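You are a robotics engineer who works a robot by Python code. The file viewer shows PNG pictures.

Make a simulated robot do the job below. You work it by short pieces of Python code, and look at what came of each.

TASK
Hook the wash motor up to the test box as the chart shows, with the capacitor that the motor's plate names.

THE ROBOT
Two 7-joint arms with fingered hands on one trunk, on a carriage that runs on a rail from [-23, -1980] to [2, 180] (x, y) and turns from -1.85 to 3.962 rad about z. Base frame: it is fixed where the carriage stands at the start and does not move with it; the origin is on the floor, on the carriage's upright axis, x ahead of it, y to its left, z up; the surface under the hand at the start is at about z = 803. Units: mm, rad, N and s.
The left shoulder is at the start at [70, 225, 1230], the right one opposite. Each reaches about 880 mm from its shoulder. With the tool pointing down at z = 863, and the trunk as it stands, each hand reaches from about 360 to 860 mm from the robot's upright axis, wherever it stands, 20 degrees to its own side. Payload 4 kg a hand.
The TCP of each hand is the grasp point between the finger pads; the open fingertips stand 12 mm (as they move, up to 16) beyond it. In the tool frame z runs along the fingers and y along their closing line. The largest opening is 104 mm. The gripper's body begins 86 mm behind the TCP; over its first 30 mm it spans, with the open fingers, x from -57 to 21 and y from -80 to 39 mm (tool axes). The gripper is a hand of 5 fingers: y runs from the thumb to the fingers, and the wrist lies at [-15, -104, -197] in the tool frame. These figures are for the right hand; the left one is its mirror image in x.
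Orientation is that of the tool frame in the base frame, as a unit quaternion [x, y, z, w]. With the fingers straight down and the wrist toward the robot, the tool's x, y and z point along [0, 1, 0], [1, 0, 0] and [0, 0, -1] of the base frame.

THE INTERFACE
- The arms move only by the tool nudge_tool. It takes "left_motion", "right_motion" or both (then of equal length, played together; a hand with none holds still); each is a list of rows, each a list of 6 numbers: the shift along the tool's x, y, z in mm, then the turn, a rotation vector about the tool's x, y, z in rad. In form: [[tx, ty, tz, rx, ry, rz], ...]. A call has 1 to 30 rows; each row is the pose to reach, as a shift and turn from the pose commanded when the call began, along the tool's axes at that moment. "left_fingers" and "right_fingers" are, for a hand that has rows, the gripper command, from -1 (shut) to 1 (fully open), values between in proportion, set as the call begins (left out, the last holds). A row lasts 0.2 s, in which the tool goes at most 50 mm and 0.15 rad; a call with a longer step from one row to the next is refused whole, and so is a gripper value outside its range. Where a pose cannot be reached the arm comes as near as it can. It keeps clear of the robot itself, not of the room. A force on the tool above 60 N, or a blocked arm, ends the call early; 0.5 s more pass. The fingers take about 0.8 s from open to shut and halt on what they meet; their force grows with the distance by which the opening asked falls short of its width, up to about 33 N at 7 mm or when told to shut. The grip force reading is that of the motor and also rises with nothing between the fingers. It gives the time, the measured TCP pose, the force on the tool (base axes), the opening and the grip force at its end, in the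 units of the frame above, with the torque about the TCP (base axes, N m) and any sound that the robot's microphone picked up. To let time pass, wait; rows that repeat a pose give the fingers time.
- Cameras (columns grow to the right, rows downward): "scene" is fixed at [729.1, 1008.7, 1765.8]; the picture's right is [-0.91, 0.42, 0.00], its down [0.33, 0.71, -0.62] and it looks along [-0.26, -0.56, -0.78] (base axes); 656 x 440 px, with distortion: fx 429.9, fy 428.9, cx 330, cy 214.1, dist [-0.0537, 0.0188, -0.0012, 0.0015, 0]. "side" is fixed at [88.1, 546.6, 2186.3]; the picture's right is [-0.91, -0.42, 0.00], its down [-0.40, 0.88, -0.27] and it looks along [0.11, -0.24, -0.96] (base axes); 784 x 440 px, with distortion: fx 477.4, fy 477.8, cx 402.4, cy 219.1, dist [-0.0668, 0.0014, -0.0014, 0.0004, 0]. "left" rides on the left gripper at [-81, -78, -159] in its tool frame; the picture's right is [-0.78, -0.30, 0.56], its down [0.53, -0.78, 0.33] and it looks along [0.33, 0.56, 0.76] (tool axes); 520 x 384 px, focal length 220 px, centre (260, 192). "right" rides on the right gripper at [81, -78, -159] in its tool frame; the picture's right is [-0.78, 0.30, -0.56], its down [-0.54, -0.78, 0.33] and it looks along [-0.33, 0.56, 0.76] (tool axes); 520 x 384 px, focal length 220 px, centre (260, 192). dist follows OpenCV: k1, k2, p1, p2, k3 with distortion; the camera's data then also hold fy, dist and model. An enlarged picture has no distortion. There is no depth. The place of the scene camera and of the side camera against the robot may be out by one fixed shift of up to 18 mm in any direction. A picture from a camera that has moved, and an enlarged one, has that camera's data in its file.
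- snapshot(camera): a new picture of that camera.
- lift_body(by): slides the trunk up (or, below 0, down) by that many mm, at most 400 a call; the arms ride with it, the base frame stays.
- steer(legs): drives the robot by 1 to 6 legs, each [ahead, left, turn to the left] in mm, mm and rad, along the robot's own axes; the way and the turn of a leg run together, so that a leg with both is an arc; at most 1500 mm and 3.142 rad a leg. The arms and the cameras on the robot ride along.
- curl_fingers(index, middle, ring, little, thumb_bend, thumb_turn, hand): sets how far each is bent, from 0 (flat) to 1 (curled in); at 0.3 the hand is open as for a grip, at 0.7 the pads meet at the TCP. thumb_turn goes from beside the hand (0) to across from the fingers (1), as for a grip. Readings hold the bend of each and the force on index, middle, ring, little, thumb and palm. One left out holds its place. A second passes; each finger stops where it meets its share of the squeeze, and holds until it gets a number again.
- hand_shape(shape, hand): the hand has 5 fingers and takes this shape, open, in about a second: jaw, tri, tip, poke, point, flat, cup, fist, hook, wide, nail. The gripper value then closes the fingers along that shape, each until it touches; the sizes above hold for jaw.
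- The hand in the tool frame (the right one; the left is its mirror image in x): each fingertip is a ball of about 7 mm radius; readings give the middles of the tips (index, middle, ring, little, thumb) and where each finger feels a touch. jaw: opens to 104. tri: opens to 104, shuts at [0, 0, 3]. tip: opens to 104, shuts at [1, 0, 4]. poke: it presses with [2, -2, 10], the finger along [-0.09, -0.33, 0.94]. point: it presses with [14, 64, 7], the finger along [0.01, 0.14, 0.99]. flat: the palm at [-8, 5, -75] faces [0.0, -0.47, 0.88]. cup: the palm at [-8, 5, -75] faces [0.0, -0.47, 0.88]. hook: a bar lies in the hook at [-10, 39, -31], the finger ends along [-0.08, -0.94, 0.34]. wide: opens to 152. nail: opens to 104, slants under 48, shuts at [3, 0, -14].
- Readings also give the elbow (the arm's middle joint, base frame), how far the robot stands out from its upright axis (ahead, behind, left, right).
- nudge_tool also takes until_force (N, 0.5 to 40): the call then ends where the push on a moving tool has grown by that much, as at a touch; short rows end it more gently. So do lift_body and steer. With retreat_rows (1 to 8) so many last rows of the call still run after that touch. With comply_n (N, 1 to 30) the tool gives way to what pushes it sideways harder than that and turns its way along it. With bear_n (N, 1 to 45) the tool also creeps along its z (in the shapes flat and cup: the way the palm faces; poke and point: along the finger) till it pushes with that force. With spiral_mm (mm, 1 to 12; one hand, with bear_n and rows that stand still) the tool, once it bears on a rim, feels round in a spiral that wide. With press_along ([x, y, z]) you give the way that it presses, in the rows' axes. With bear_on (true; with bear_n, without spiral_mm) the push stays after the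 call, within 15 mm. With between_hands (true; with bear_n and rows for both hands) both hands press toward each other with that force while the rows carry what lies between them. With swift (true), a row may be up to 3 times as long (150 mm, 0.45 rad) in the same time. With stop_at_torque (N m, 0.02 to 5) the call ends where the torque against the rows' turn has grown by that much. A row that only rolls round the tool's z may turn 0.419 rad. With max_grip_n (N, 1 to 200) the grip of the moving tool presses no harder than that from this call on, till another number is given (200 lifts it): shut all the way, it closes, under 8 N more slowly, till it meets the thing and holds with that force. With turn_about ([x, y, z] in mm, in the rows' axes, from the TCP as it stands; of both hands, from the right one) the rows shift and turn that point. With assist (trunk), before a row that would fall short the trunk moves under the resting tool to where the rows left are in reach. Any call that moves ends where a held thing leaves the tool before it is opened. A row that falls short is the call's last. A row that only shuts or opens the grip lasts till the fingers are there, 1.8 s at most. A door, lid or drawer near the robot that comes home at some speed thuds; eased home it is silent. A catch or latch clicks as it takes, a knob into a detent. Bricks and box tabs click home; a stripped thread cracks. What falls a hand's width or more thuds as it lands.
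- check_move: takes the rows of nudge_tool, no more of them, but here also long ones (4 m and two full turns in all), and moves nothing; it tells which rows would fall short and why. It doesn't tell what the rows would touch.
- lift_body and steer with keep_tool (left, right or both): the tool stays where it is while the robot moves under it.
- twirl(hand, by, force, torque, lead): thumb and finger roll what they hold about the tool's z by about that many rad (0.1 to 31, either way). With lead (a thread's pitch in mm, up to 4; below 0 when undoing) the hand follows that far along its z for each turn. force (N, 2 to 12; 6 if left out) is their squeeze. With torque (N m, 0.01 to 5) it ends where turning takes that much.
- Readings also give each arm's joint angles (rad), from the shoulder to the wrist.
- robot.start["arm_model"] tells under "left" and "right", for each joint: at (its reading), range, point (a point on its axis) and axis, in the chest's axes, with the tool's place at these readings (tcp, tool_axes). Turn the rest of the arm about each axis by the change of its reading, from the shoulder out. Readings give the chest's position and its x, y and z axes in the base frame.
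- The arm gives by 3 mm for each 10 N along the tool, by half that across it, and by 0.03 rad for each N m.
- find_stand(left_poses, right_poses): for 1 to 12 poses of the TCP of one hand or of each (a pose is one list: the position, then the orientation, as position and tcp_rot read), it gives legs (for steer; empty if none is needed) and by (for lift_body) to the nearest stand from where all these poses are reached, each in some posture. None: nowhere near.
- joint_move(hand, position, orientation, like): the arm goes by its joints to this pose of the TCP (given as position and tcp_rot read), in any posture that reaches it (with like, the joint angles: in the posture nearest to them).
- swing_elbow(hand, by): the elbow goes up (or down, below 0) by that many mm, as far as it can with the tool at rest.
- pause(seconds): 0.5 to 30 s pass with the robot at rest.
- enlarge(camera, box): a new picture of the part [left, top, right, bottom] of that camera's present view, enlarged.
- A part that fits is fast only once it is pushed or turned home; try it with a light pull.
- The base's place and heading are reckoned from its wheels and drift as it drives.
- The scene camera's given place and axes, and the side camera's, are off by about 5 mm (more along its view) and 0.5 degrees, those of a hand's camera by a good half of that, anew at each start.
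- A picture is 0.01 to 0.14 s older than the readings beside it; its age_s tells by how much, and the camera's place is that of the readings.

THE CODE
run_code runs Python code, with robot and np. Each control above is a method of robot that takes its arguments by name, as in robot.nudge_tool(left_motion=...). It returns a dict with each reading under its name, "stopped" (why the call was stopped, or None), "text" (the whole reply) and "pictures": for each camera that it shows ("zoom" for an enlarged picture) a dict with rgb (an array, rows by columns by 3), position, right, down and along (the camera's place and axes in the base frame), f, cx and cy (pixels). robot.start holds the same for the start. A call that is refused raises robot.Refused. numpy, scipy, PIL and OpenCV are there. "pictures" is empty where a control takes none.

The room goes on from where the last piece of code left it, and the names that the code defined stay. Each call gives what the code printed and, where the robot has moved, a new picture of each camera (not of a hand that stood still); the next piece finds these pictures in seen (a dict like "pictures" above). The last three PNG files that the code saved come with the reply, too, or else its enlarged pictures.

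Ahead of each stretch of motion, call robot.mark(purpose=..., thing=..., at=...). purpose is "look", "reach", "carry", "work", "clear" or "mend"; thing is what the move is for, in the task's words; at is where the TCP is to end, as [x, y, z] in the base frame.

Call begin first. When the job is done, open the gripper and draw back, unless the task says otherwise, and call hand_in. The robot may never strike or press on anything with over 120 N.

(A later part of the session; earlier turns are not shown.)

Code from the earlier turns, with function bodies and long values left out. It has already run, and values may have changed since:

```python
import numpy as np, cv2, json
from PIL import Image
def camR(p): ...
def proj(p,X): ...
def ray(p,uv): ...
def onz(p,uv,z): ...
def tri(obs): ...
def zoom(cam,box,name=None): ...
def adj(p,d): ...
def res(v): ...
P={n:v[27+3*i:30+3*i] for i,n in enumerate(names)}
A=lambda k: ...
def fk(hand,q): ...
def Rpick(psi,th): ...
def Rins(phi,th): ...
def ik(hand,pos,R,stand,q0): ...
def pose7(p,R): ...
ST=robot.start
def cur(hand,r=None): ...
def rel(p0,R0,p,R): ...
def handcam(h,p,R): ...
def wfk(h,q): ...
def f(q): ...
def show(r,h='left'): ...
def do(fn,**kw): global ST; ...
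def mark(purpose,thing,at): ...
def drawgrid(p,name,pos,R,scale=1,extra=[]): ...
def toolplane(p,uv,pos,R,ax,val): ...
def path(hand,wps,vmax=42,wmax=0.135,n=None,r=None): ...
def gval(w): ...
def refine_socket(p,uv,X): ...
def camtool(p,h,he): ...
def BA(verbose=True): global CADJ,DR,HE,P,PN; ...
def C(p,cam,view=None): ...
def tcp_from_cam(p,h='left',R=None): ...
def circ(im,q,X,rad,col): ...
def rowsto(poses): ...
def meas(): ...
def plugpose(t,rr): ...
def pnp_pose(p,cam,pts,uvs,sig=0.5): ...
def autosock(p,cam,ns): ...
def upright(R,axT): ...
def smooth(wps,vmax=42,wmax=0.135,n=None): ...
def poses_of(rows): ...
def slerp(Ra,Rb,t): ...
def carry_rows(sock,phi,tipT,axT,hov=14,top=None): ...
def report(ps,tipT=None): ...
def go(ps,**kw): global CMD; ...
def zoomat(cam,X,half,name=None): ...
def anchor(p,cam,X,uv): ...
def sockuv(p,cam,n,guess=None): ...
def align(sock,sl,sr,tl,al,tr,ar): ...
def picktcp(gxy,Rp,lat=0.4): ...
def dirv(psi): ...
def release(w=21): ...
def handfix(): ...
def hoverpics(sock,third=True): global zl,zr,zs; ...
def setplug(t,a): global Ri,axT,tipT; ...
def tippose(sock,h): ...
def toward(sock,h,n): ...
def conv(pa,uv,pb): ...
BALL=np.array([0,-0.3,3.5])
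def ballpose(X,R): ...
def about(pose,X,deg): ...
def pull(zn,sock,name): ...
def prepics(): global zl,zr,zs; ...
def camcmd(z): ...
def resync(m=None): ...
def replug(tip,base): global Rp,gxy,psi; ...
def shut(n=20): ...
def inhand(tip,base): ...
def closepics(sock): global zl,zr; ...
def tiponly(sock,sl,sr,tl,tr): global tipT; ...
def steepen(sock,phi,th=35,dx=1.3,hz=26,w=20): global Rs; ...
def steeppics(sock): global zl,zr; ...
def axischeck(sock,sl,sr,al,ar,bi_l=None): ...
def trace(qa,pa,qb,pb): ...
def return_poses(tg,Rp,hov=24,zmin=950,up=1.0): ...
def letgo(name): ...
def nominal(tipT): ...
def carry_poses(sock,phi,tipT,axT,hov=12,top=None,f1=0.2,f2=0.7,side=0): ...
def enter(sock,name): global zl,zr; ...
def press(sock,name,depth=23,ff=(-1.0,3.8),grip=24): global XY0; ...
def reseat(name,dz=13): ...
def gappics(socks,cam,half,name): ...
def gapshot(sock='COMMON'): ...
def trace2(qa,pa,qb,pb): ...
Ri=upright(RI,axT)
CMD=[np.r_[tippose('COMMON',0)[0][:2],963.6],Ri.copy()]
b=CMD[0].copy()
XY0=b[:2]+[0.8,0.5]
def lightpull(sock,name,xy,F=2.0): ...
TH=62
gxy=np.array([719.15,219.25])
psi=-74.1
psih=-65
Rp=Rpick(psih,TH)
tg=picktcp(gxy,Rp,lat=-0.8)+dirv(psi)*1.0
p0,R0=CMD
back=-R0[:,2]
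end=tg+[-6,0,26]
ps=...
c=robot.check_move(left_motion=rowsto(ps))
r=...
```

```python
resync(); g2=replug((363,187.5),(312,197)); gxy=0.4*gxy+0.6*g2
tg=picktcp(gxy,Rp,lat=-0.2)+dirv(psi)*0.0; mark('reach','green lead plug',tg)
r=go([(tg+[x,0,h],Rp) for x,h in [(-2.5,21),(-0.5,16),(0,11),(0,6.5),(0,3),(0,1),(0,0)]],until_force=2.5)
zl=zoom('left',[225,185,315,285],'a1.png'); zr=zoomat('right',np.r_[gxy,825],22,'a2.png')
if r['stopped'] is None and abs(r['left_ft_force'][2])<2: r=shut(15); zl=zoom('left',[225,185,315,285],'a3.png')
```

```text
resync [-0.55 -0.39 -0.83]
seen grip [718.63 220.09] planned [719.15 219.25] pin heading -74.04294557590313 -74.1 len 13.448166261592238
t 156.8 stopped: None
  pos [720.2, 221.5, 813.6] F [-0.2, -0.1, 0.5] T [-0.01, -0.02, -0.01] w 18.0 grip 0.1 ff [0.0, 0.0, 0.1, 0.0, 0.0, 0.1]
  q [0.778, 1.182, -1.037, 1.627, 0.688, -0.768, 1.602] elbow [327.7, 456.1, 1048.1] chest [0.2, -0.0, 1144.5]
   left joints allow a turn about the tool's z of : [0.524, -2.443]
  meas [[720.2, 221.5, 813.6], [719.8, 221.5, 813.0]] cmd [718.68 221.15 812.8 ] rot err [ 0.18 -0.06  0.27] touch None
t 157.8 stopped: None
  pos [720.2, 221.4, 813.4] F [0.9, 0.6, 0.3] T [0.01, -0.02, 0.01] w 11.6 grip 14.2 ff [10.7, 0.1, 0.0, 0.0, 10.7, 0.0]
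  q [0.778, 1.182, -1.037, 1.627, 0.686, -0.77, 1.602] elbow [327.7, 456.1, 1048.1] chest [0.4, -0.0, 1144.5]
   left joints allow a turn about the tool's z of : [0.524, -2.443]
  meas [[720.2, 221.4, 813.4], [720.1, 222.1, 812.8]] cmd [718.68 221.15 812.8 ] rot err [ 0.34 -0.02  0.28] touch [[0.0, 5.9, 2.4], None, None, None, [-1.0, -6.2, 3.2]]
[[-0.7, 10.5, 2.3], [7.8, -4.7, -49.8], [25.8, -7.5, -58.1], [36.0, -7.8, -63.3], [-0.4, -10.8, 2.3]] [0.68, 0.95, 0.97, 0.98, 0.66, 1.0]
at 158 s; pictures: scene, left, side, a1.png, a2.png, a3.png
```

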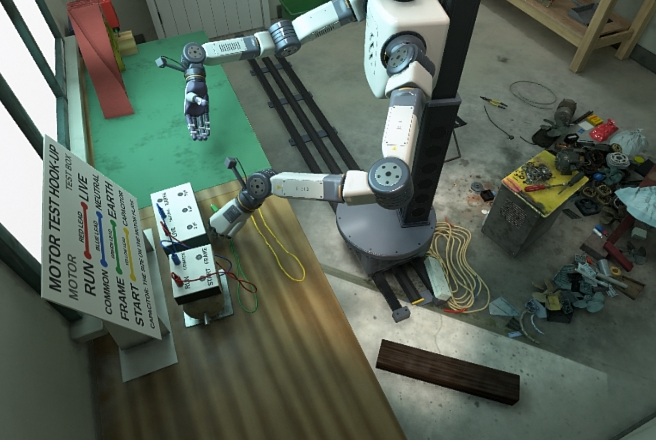

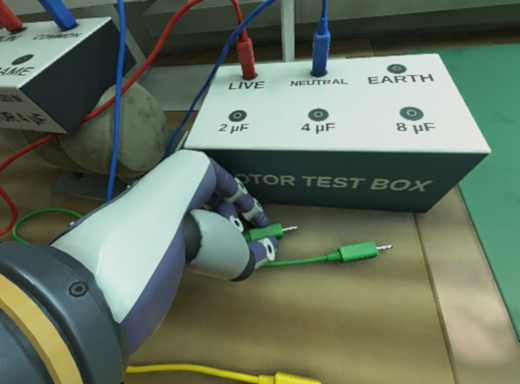

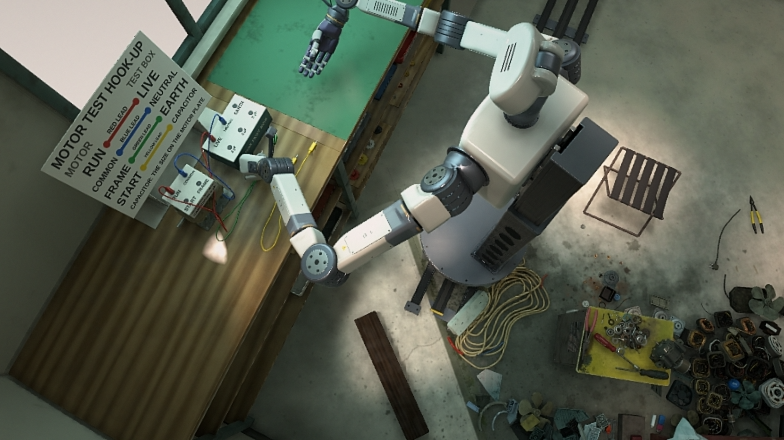

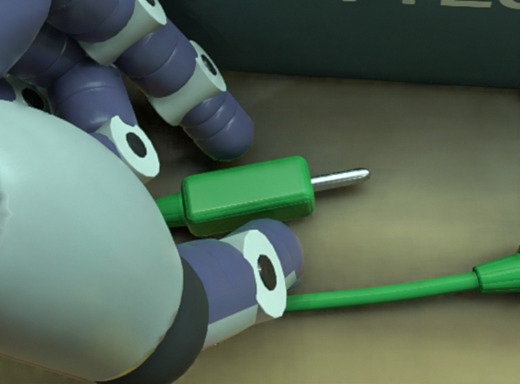

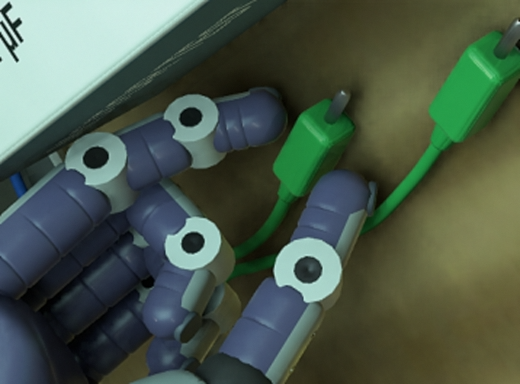

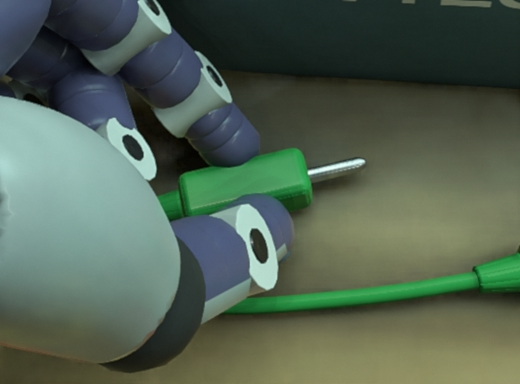

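```python
tipT,axT=inhand((365.5,161.5),(309,176)); print(tipT,axT); tipT,axT=nominal(tipT); print(tipT,axT)
zl0=zl
a=zoomat('scene',np.array([730,270,860.]),110,'a1.png'); b=zoomat('side',np.array([730,270,860.]),110,'a2.png')
s=robot.snapshot(camera='left'); Image.fromarray(s['pictures']['left']['rgb']).resize((1040,768),Image.LANCZOS).save('a3.png')
ps=carry_poses('FRAME',13,tipT,axT,hov=12,f1=0.05,f2=0.55); report(ps,tipT)
print(robot.check_move(left_motion=rowsto(ps))['text'])
```

```text
tip [729.47 193.3  807.  ] len 13.562912778449396 heading pin -69.94179962239708 tip-grip -69.33332660979111 28.309224095383467 hand -74.1
[-23.58  -1.99  19.11] [-0.88 -0.08  0.47]
[-23.58  -1.59  19.11] [-0.88 -0.07  0.47]
[719. 221. 818.] tip [730. 193. 812.] cam [647. 191. 996.] wrist [580. 273. 985.]
[719. 221. 828.] tip [730. 193. 822.] cam [ 647.  191. 1006.] wrist [580. 273. 995.]
[719. 221. 850.] tip [729. 193. 843.] cam [ 643.  188. 1026.] wrist [ 578.  272. 1016.]
[719. 221. 878.] tip [728. 193. 870.] cam [ 635.  181. 1049.] wrist [ 575.  269. 1042.]
[719. 221. 900.] tip [726. 194. 890.] cam [ 625.  173. 1063.] wrist [ 572.  266. 1062.]
[719. 222. 920.] tip [725. 195. 908.] cam [ 614.  168. 1075.] wrist [ 568.  264. 1079.]
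[719. 223. 938.] tip [724. 196. 924.] cam [ 604.  164. 1084.] wrist [ 564.  262. 1094.]
[720. 224. 954.] tip [723. 198. 938.] cam [ 594.  162. 1090.] wrist [ 561.  262. 1106.]
[720. 225. 967.] tip [723. 200. 950.] cam [ 585.  162. 1092.] wrist [ 557.  262. 1116.]
[721. 226. 978.] tip [722. 203. 959.] cam [ 576.  163. 1092.] wrist [ 554.  263. 1122.]
[721. 228. 986.] tip [722. 206. 965.] cam [ 567.  166. 1088.] wrist [ 551.  265. 1126.]
[722. 230. 991.] tip [722. 210. 968.] cam [ 560.  171. 1081.] wrist [ 548.  267. 1126.]
[723. 233. 994.] tip [723. 215. 969.] cam [ 554.  180. 1073.] wrist [ 547.  272. 1125.]
[726. 240. 997.] tip [726. 224. 971.] cam [ 549.  192. 1064.] wrist [ 546.  280. 1124.]
[729. 249. 999.] tip [729. 235. 972.] cam [ 547.  208. 1056.] wrist [ 547.  292. 1122.]
[ 733.  260. 1002.] tip [734. 248. 974.] cam [ 546.  228. 1047.] wrist [ 549.  306. 1120.]
[ 738.  273. 1003.] tip [739. 263. 974.] cam [ 548.  251. 1038.] wrist [ 553.  322. 1117.]
[ 744.  288. 1005.] tip [745. 281. 975.] cam [ 551.  277. 1030.] wrist [ 557.  341. 1115.]
[ 750.  305. 1005.] tip [752. 300. 975.] cam [ 556.  306. 1022.] wrist [ 562.  362. 1112.]
[ 758.  330. 1005.] tip [762. 327. 975.] cam [ 564.  343. 1014.] wrist [ 570.  392. 1108.]
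[ 772.  373. 1001.] tip [776. 372. 971.] cam [ 579.  399. 1003.] wrist [ 584.  440. 1101.]
[779. 387. 993.] tip [784. 388. 963.] cam [587. 423. 992.] wrist [ 591.  457. 1092.]
[780. 387. 977.] tip [786. 388. 947.] cam [589. 423. 976.] wrist [ 593.  457. 1076.]
every row is in reach
left fingertips at the last pose, as now bent (base frame): [[785.0, 377.0, 976.0], [740.0, 384.0, 1008.0], [740.0, 388.0, 1027.0], [740.0, 390.0, 1039.0], [780.0, 398.0, 976.0]]
at 158 s; pictures: scene, side, a1.png, a2.png, a3.png
```

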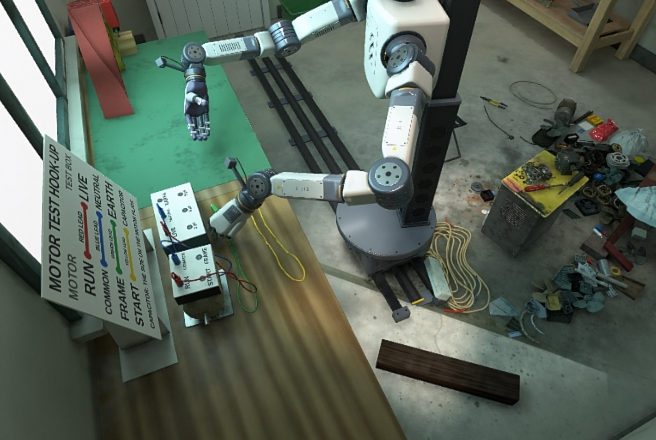

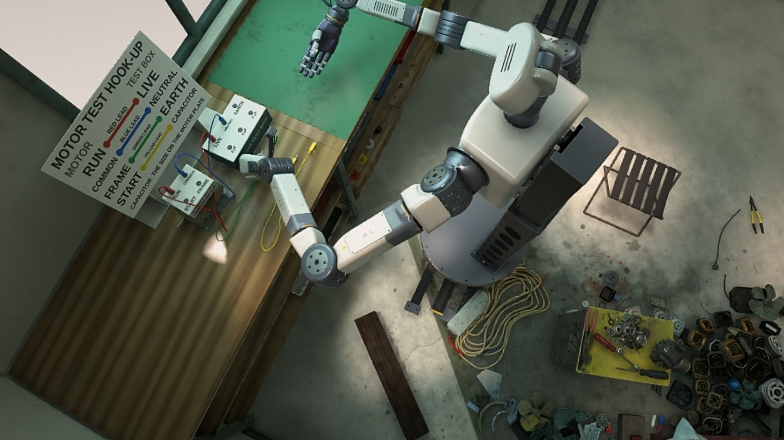

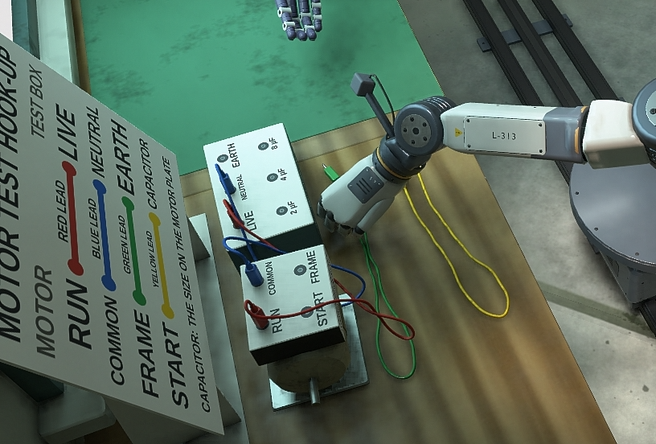

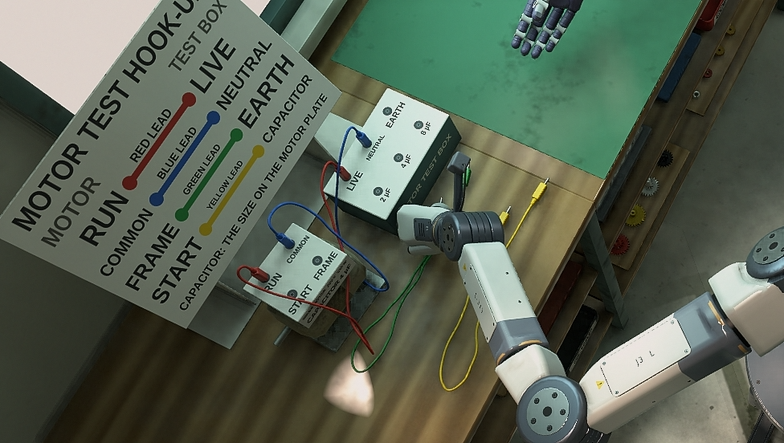

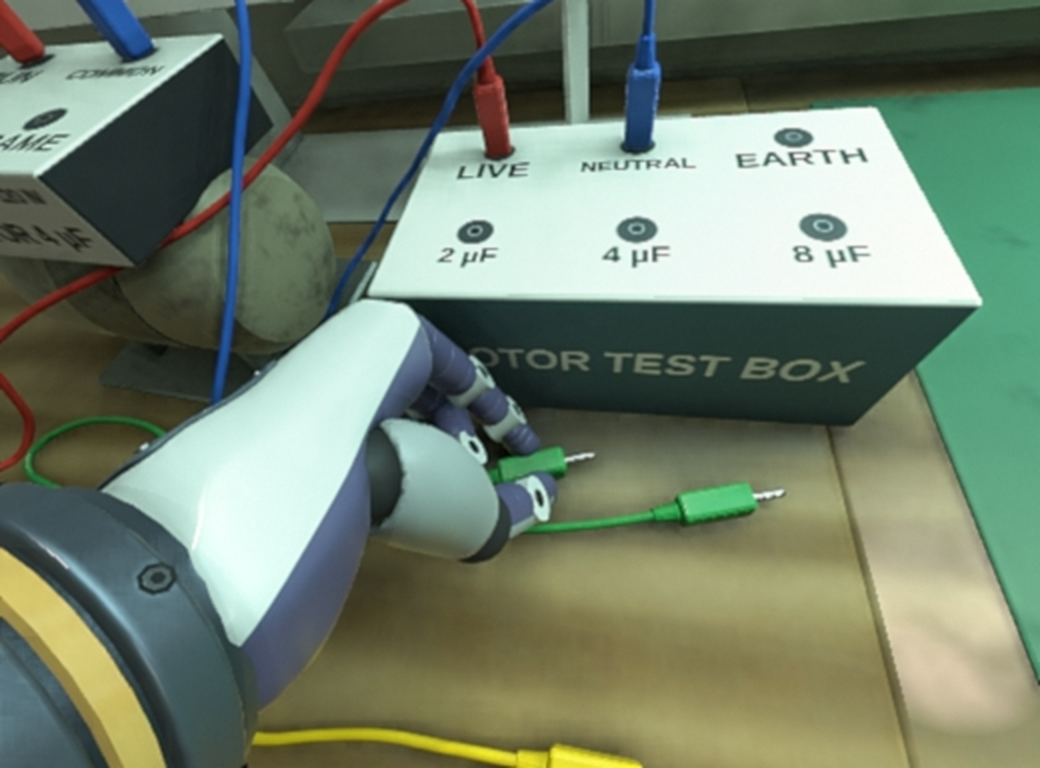

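```python
a=zoomat('scene',np.array([770,350,900.]),50,'a1.png'); b=zoomat('side',np.array([770,350,900.]),50,'a2.png')
s=robot.snapshot(camera='right'); Image.fromarray(s['pictures']['right']['rgb']).resize((1040,768),Image.LANCZOS).save('a3.png')
```

```text
at 158 s; pictures: a1.png, a2.png, a3.png
```

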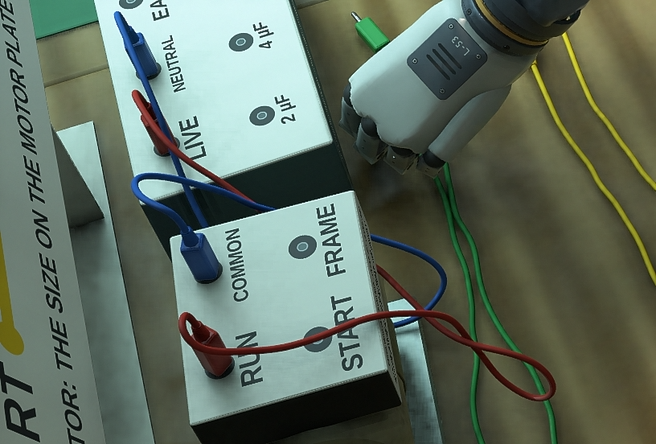

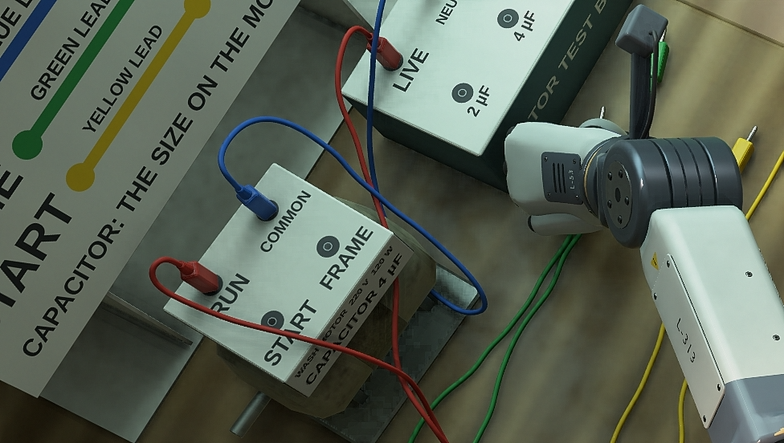

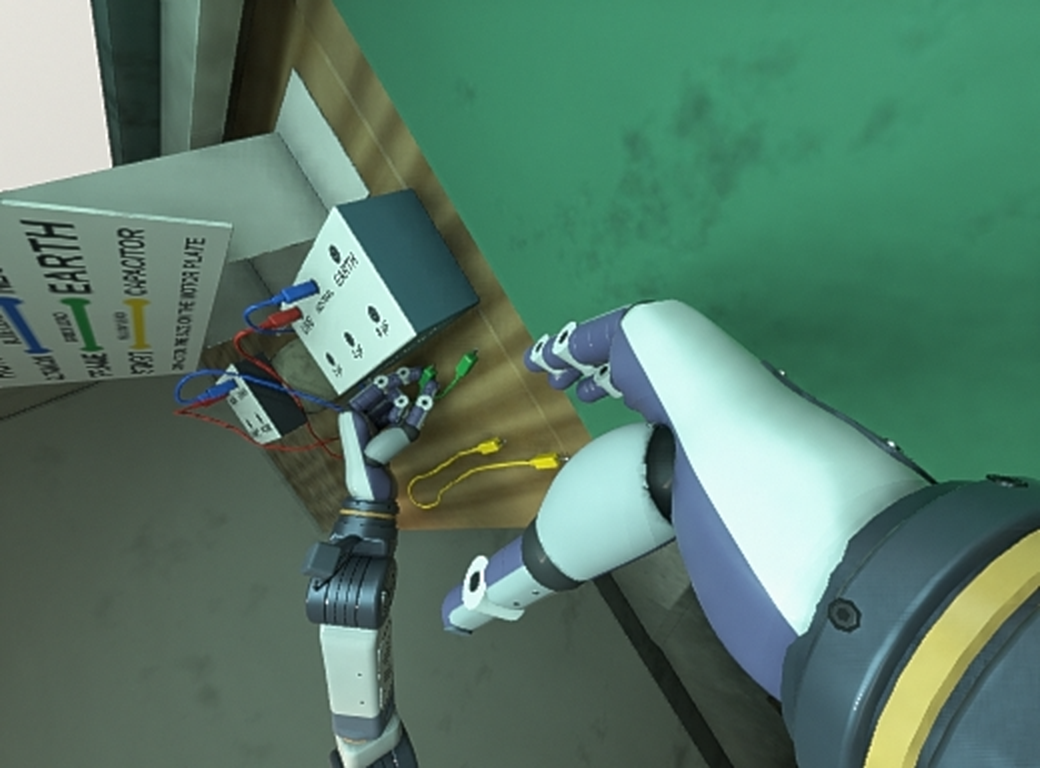

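```python
qa=C(a,'scene'); qb=C(b,'side')
print('blue')
trace2(qa,[(135,185),(180,180),(230,194),(270,208),(380,238),(420,254),(444,280),(420,315)],qb,[(240,185),(222,160),(240,126),(275,120),(320,145),(375,193),(430,238),(470,275),(486,300),(470,312),(435,295)])
print('red')
trace2(qa,[(185,320),(210,350),(270,346),(320,333),(380,316),(440,316),(480,345),(550,380)],qb,[(180,265),(155,270),(175,297),(230,320),(290,337),(350,352),(400,374),(430,410),(447,440)])
```

```text
blue
[854.41 343.58 976.13] 0.1 tool [ -29.35  174.75 -169.38]
[835.36 329.61 951.46] 0.0 tool [ -21.84  151.58 -145.43]
[815.06 331.7  929.13] 0.3 tool [  -2.11  134.07 -130.63]
[798.32 336.15 911.25] 0.2 tool [  16.1   120.78 -120.06]
[747.68 348.48 865.84] 0.3 tool [ 66.17  80.09 -95.26]
[729.57 380.66 882.87] 0.1 tool [  90.68   77.28 -127.58]
[721.76 376.23 843.83] 0.3 tool [108.38  68.33 -92.77]
[741.6  360.73 794.13] 0.0 tool [111.91  79.76 -38.36]
red
[842.34 453.26 997.1 ] 1.2 tool [  53.07  210.16 -236.95]
[838.43 459.69 976.83] 0.0 tool [  69.2   209.34 -222.57]
[812.33 460.1  962.68] 0.2 tool [  85.91  185.86 -215.42]
[788.46 455.99 952.35] 0.2 tool [  96.37  162.49 -209.3 ]
[758.87 449.26 939.03] 0.3 tool [ 108.28  132.82 -200.54]
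[730.23 441.29 907.19] 0.0 tool [ 127.54  103.51 -174.71]
[715.28 444.3  870.67] 0.2 tool [ 152.67   91.23 -146.72]
[686.98 464.75 846.01] 2.6 tool [ 191.17   74.22 -139.26]
at 158 s; pictures: none, as the robot has not moved
```

```python
ps=carry_poses('FRAME',13,tipT,axT,hov=12,f1=0.02,f2=0.55)
mark('carry','green lead plug to FRAME',ps[-1][0])
r=go(ps); print(r['left_fingertips'])
sl,sr=hoverpics('FRAME')
```

```text
t 163.0 stopped: None
  pos [781.0, 387.9, 979.1] F [-0.7, -0.1, -0.7] T [-0.03, 0.01, -0.02] w 10.8 grip 14.6 ff [12.9, 0.1, 0.1, 0.0, 12.8, 0.1]
  q [0.923, 1.461, -1.058, 1.379, 2.449, -0.351, -2.201] elbow [277.5, 499.3, 1126.3] chest [-0.2, 1.1, 1149.1]
   left joints allow a turn about the tool's z of : [3.316, -0.175]
  meas [[781.0, 387.9, 979.1], [780.3, 389.2, 978.0]] cmd [780.12 386.69 977.16] rot err [0.27 0.13 0.08] touch [[-1.1, 7.3, 3.0], None, None, None, [-0.3, -4.8, 3.6]]
[[-0.7, 10.5, 2.3], [7.9, -2.1, -58.9], [24.1, -5.0, -66.0], [36.3, -5.5, -69.9], [0.7, -10.4, 2.2]]
  sock left model [372.28 158.7 ] found [369.69 154.96] 7.45
  sock right model [374.5  132.22] found [371.68 127.33] 7.5
at 163 s; pictures: scene, left, side, a1.png, a2.png, a3.png
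```

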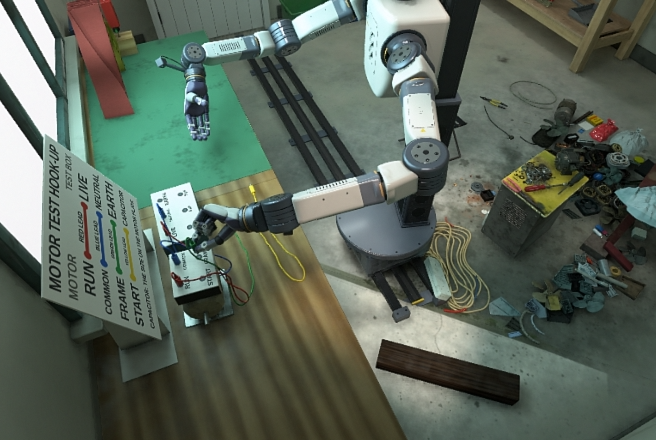

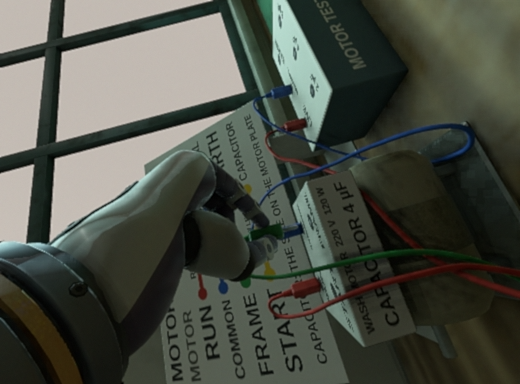

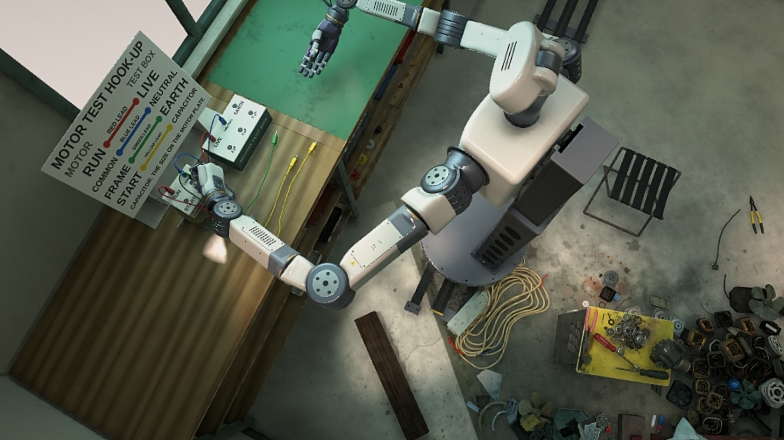

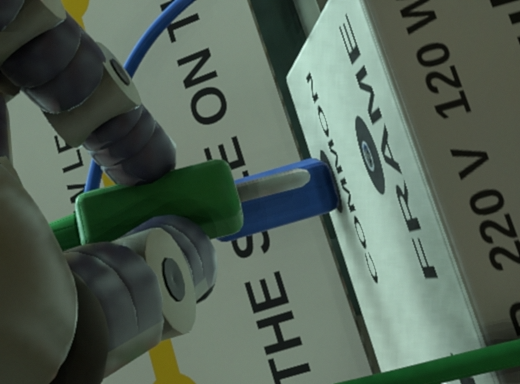

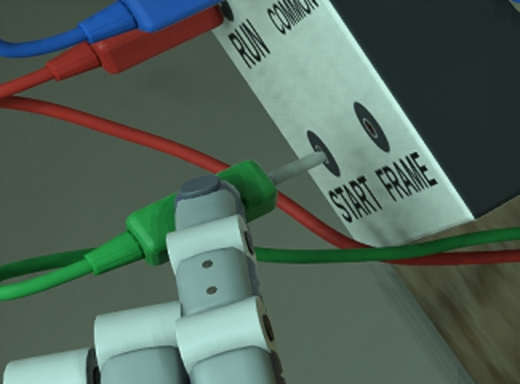

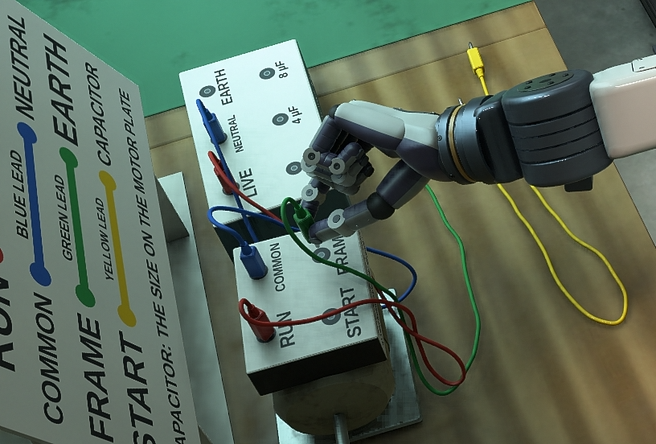

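```python
t,a=align('FRAME',sl,sr,(310,177),(60,233),(327,156),(90,263))
t,a=align('FRAME',sl,sr,(310,177),(238,190),(327,156),(270,179))
Image.fromarray(zl['rgb']).resize((1040,768),Image.LANCZOS).save('a1.png'); Image.fromarray(zr['rgb']).resize((1040,768),Image.LANCZOS).save('a2.png')
```

```text
tip - socket [-1.05  1.04 12.  ] miss [0.17 0.17] axis [-0.06  0.07 -1.  ] lean deg 4.98610382124361
tip in tool [-23.88  -2.83  18.37] axis in tool [-0.89 -0.14  0.43]
tip - socket [-1.05  1.04 12.  ] miss [0.17 0.17] axis [-0.09  0.12 -0.99] lean deg 8.552896098832969
tip in tool [-23.88  -2.83  18.37] axis in tool [-0.89 -0.2   0.4 ]
at 163 s; pictures: a1.png, a2.png
```

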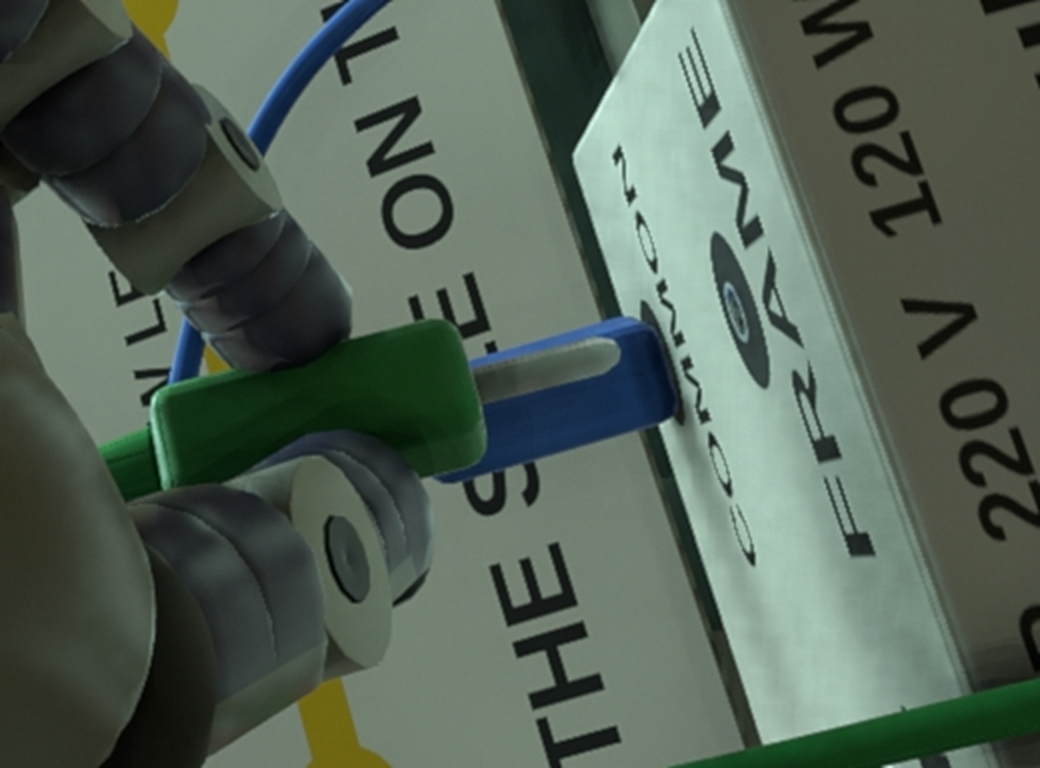

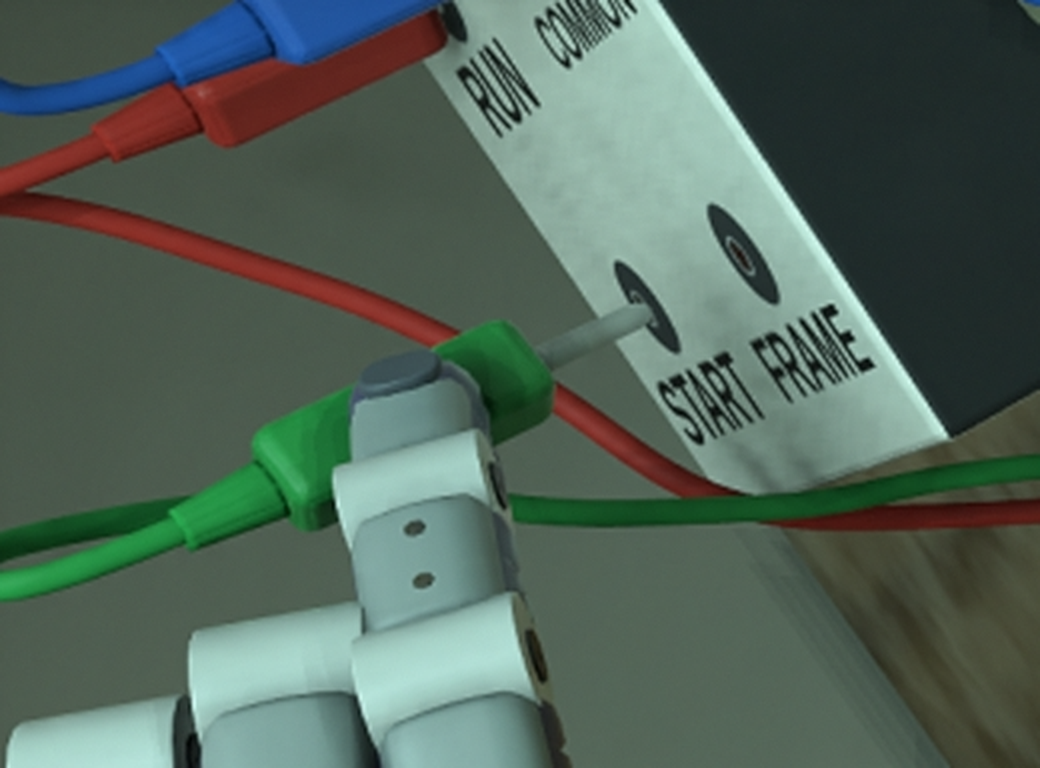

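```python
t,a=align('FRAME',sl,sr,(310,176),(57.5,234),(327,155.5),(90,264))
setplug(t,a); ps=toward('FRAME',4,3); print(robot.check_move(left_motion=rowsto(ps+[tippose('FRAME',-13)]))['text'])
mark('carry','green lead plug to FRAME',ps[-1][0]); r=go(ps)
sl,sr=closepics('FRAME')
```

```text
tip - socket [-0.97  0.85 11.95] miss [0.15 0.15] axis [-0.05  0.06 -1.  ] lean deg 4.517290535745928
tip in tool [-23.92  -2.63  18.44] axis in tool [-0.89 -0.14  0.44]
every row is in reach
left fingertips at the last pose, as now bent (base frame): [[785.0, 378.0, 952.0], [731.0, 384.0, 985.0], [730.0, 389.0, 1003.0], [732.0, 392.0, 1015.0], [780.0, 398.0, 951.0]]
t 164.1 stopped: None
  pos [780.7, 389.3, 970.0] F [0.3, 0.3, -0.3] T [0.01, 0.01, -0.02] w 10.8 grip 14.7 ff [12.8, 0.1, 0.1, 0.1, 12.8, 0.1]
  q [0.761, 1.454, -0.939, 1.363, 2.791, -0.326, -2.52] elbow [274.2, 501.6, 1117.3] chest [-0.4, 1.1, 1149.1]
   left joints allow a turn about the tool's z of : [3.491, 0.0]
  meas [[780.7, 389.3, 970.0], [780.5, 390.1, 970.2]] cmd [779.6  387.66 968.99] rot err [0.3  0.21 0.19] touch [[-1.2, 7.2, 3.3], None, None, None, [-0.7, -5.1, 3.4]]
  sock left model [342.37 172.69] found [339.98 160.54] 7.48
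  sock right model [307.15 170.37] found [302.99 161.98] 7.54
at 164 s; pictures: scene, left, side, a1.png, a2.png
```

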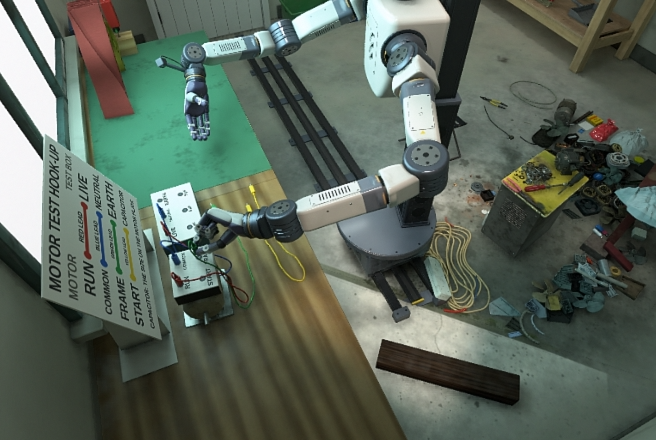

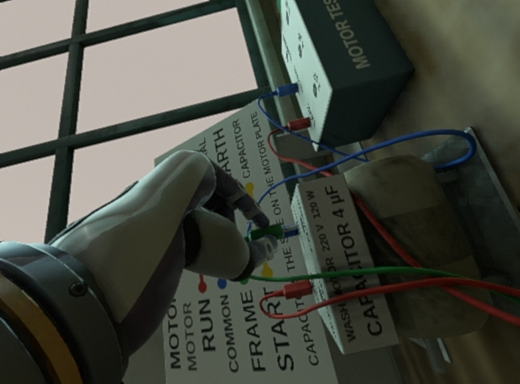

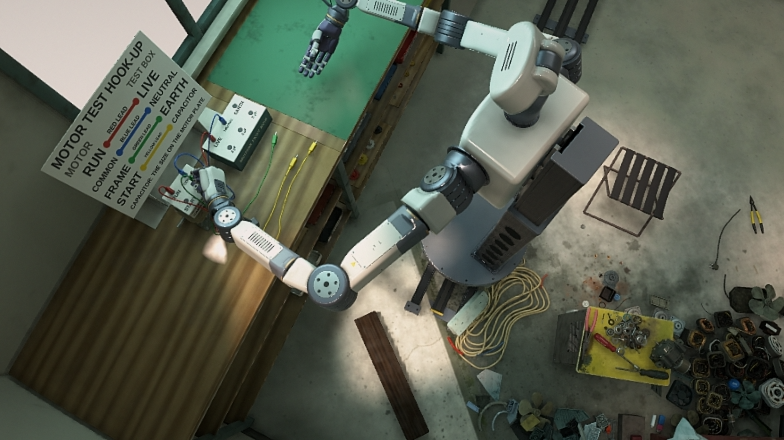

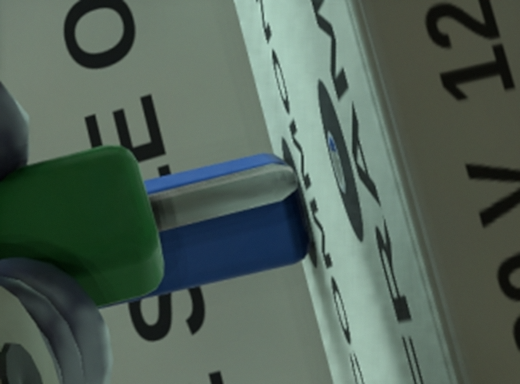

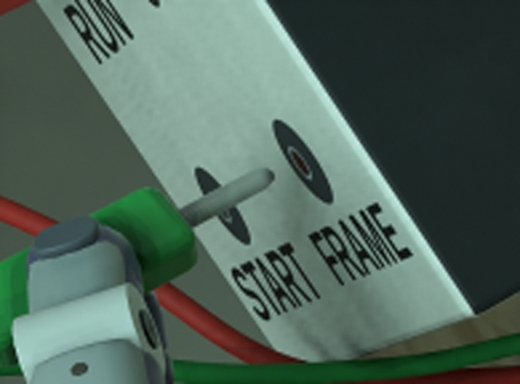

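```python
t=tiponly('FRAME',sl,sr,(298,176),(274,175))
print(robot.start['arm_model']['left'])
print(robot.check_move(left_motion=rowsto([tippose('FRAME',h) for h in [2.5,0.5,-2,-4.5,-7,-10,-13]]))['text'])
```

```text
tip - socket [0.32 0.48 4.13] [0.06 0.06]
{'at': [-0.08465, 1.18717, 0.85643, 2.06542, 1.35961, -1.77919, 0.1967], 'range': [[-1.15192, 2.96706], [-0.40143, 2.56563], [-2.56563, 2.56563], [0.03491, 2.51327], [-2.86234, 2.86234], [-2.00713, 2.00713], [-3.00197, 3.00197]], 'point': [[70.0, 155.0, 0.0], [70.0, 225.0, 0.0], [66.7, 319.6, -38.0], [73.5, 545.9, -113.9], [145.4, 545.4, -38.4], [285.0, 503.7, 123.3], [318.1, 503.7, 79.3]], 'axis': [[0.0, -1.0, 0.0], [0.9964, 0.0, -0.0845], [0.0316, -0.9273, 0.3729], [0.7015, -0.2452, -0.6692], [-0.6417, 0.1912, -0.7427], [-0.1561, -0.9807, -0.1176], [-0.6019, 0.0, 0.7986]], 'slides': [False, False, False, False, False, False, False], 'tcp': [389.5, 488.7, -74.0], 'tool_axes': [[0.0, 1.0, 0.0], [1.0, 0.0, 0.0001], [0.0001, 0.0, -1.0]]}
every row is in reach
left fingertips at the last pose, as now bent (base frame): [[785.0, 377.0, 952.0], [730.0, 383.0, 985.0], [730.0, 389.0, 1003.0], [731.0, 392.0, 1015.0], [779.0, 398.0, 950.0]]
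at 164 s; pictures: scene, side
```

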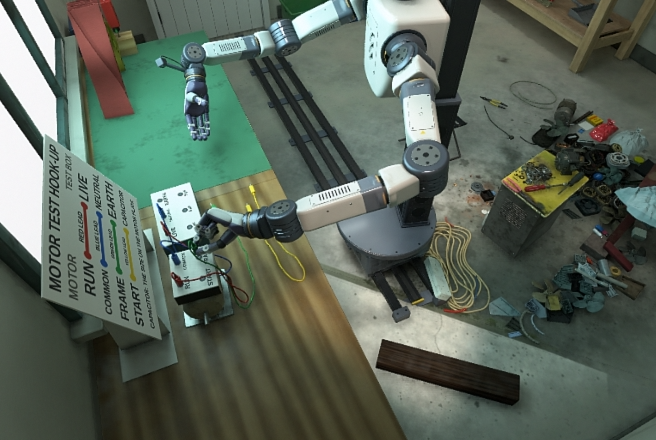

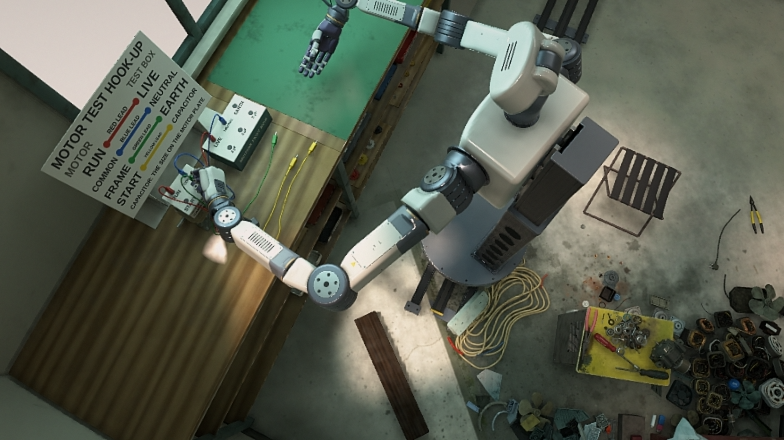

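```python
r=enter('FRAME','green lead plug into FRAME')
```

```text
t 165.8 stopped: None
  pos [780.1, 387.5, 956.4] F [0.1, 0.7, 4.7] T [0.0, -0.01, 0.01] w 10.8 grip 14.7 ff [12.6, 0.0, 0.1, 0.0, 13.4, 0.0]
  q [0.487, 1.41, -0.639, 1.358, 2.712, -0.33, -2.499] elbow [273.7, 501.3, 1094.9] chest [-1.3, -0.9, 1147.8]
   left joints allow a turn about the tool's z of : [3.665, -6.283]
  meas [[780.1, 387.5, 956.4], [778.9, 386.8, 956.4]] cmd [779.28 387.18 951.87] rot err [-0.01 -0.24  0.13] touch [[0.6, 6.9, 2.6], None, None, None, [-0.3, -5.2, 2.7]]
[[-0.7, 10.5, 2.3], [7.9, -2.1, -58.9], [25.8, -3.5, -64.5], [36.3, -5.5, -69.9], [0.7, -9.7, 1.7]]
at 166 s; pictures: scene, left, side, a1.png, a2.png
```

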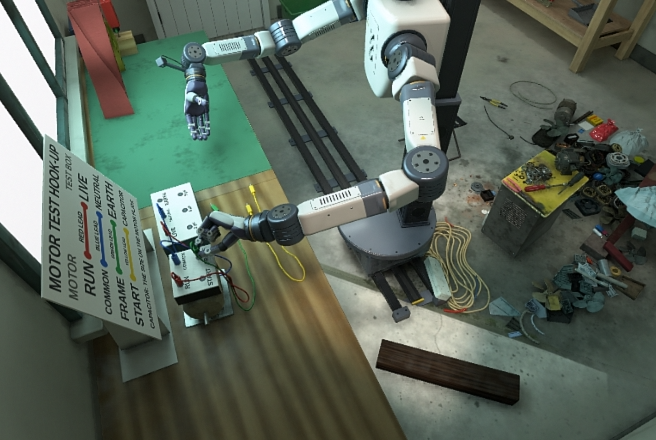

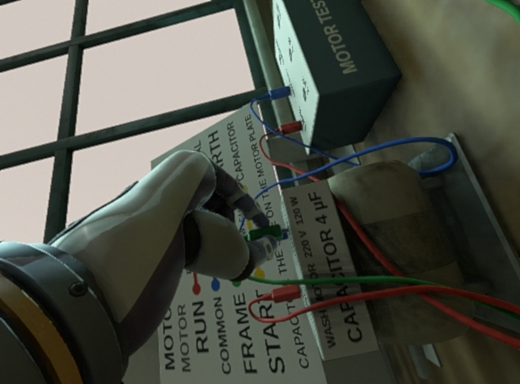

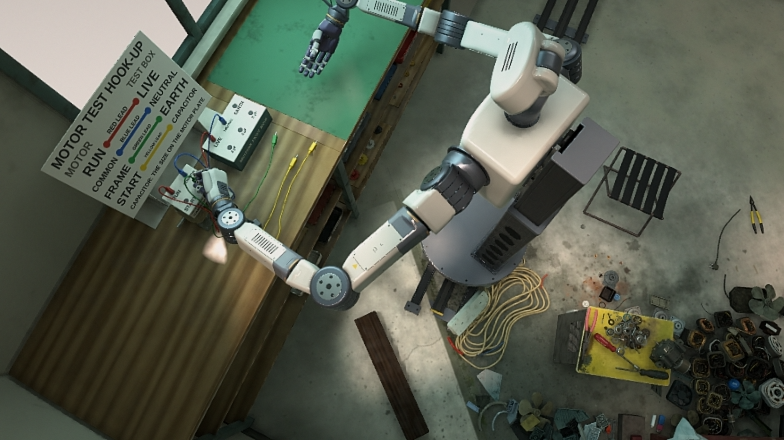

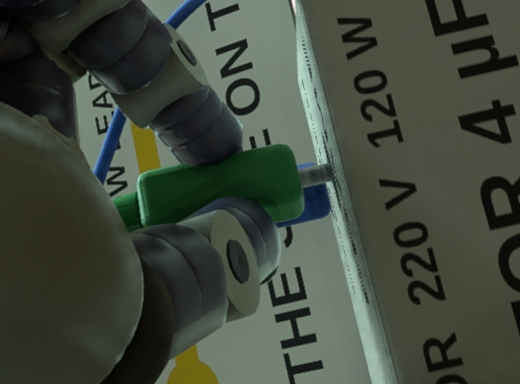

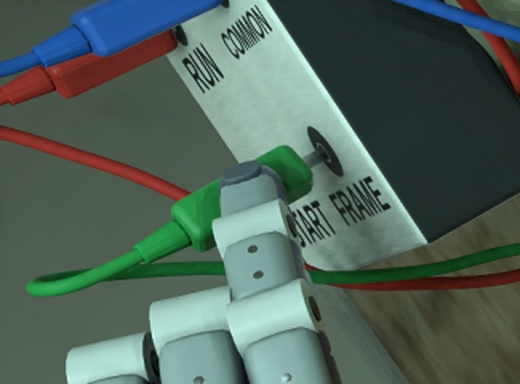

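```python
def steepposes(sock,phi,th=35,dx=1.0,hz=25):
    R0=CMD[1]; Rs=Rins(phi,th); hh=dirv(phi)
    zn=meas()[:,2].mean()
    X0=np.r_[CMD[0][:2],zn]+R0@BALL
    yv=Rs[:,1]; S_=P[sock]; lat=((CMD[0]+R0@np.array([-0.5,-0.1,3.2]))-S_)@yv
    Xs=S_+hh*dx+yv*np.clip(lat,-1.5,1.5)+[0,0,hz]
    piv=[ballpose(X0,R0),ballpose(X0,R0)]+[ballpose(X0+(Xs-X0)*min(1,s_*1.5),slerp(R0,Rs,s_)) for s_ in [0.13,0.37,0.62,0.85,1.0]]
    return piv
print(CMD[1][:,2],CMD[1][:,1])
for ph in (13,16,20):
    pv=steepposes('FRAME',ph); print(ph,robot.check_move(left_motion=rowsto(pv+[(pv[-1][0]-[0,0,23],pv[-1][1])]))['text'])
```

```text
[ 0.89  0.14 -0.44] [ 0.22 -0.97  0.14]
13 every row is in reach
left fingertips at the last pose, as now bent (base frame): [[789.0, 378.0, 938.0], [758.0, 384.0, 994.0], [768.0, 389.0, 1008.0], [774.0, 392.0, 1019.0], [785.0, 399.0, 940.0]]
16 every row is in reach
left fingertips at the last pose, as now bent (base frame): [[789.0, 379.0, 938.0], [759.0, 383.0, 994.0], [768.0, 388.0, 1008.0], [774.0, 392.0, 1019.0], [784.0, 399.0, 940.0]]
20 every row is in reach
left fingertips at the last pose, as now bent (base frame): [[790.0, 379.0, 938.0], [759.0, 381.0, 994.0], [768.0, 387.0, 1008.0], [774.0, 391.0, 1019.0], [784.0, 399.0, 940.0]]
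at 166 s; pictures: scene, side
```

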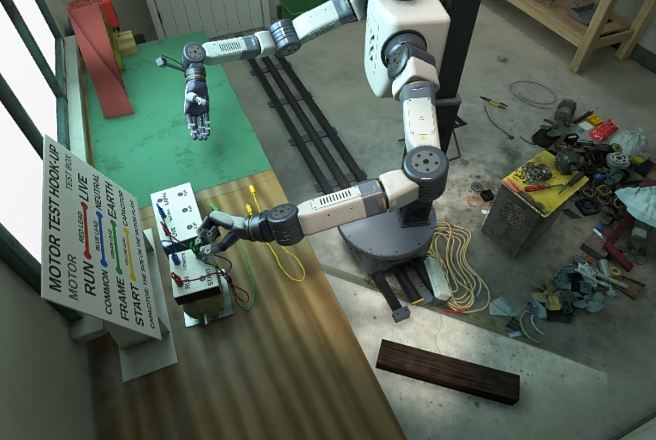

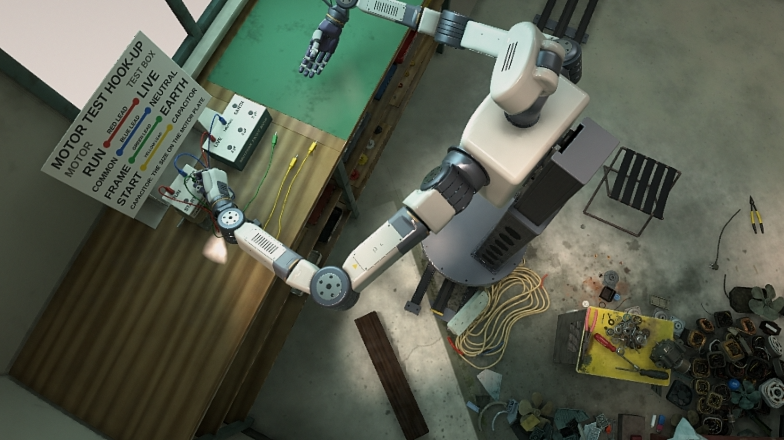

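```python
mark('reach','green lead plug in FRAME, hold for pressing',steepposes('FRAME',13)[-1][0])
r=steepen('FRAME',13,dx=1.0,hz=25); steeppics('FRAME')
```

```text
from [782.33 387.96 954.84] to [786.58 388.69 960.32] lat -0.8543737878746146
t 167.7 stopped: None
  pos [784.1, 389.2, 963.9] F [-0.5, 0.6, -0.8] T [-0.03, -0.01, -0.01] w 23.3 grip 0.0 ff [0.0, 0.0, 0.0, 0.0, 0.0, 0.1]
  q [1.136, 1.216, -0.92, 1.016, 1.881, -1.035, -1.642] elbow [342.4, 460.1, 1101.8] chest [0.2, 0.1, 1145.7]
   left joints allow a turn about the tool's z of : [1.571, -0.698]
  meas [[784.1, 389.2, 963.9], [785.0, 388.1, 963.8]] cmd [784.69 387.95 963.19] rot err [0.26 0.24 0.22] touch None
[[-0.9, 16.4, 4.0], [8.9, -3.4, -47.9], [24.9, -6.7, -55.8], [37.2, -8.2, -61.7], [-0.4, -17.7, 2.1]]
socket model [[340.74 180.48]] [[338.47 147.24]]
at 168 s; pictures: scene, left, side, a1.png, a2.png
```

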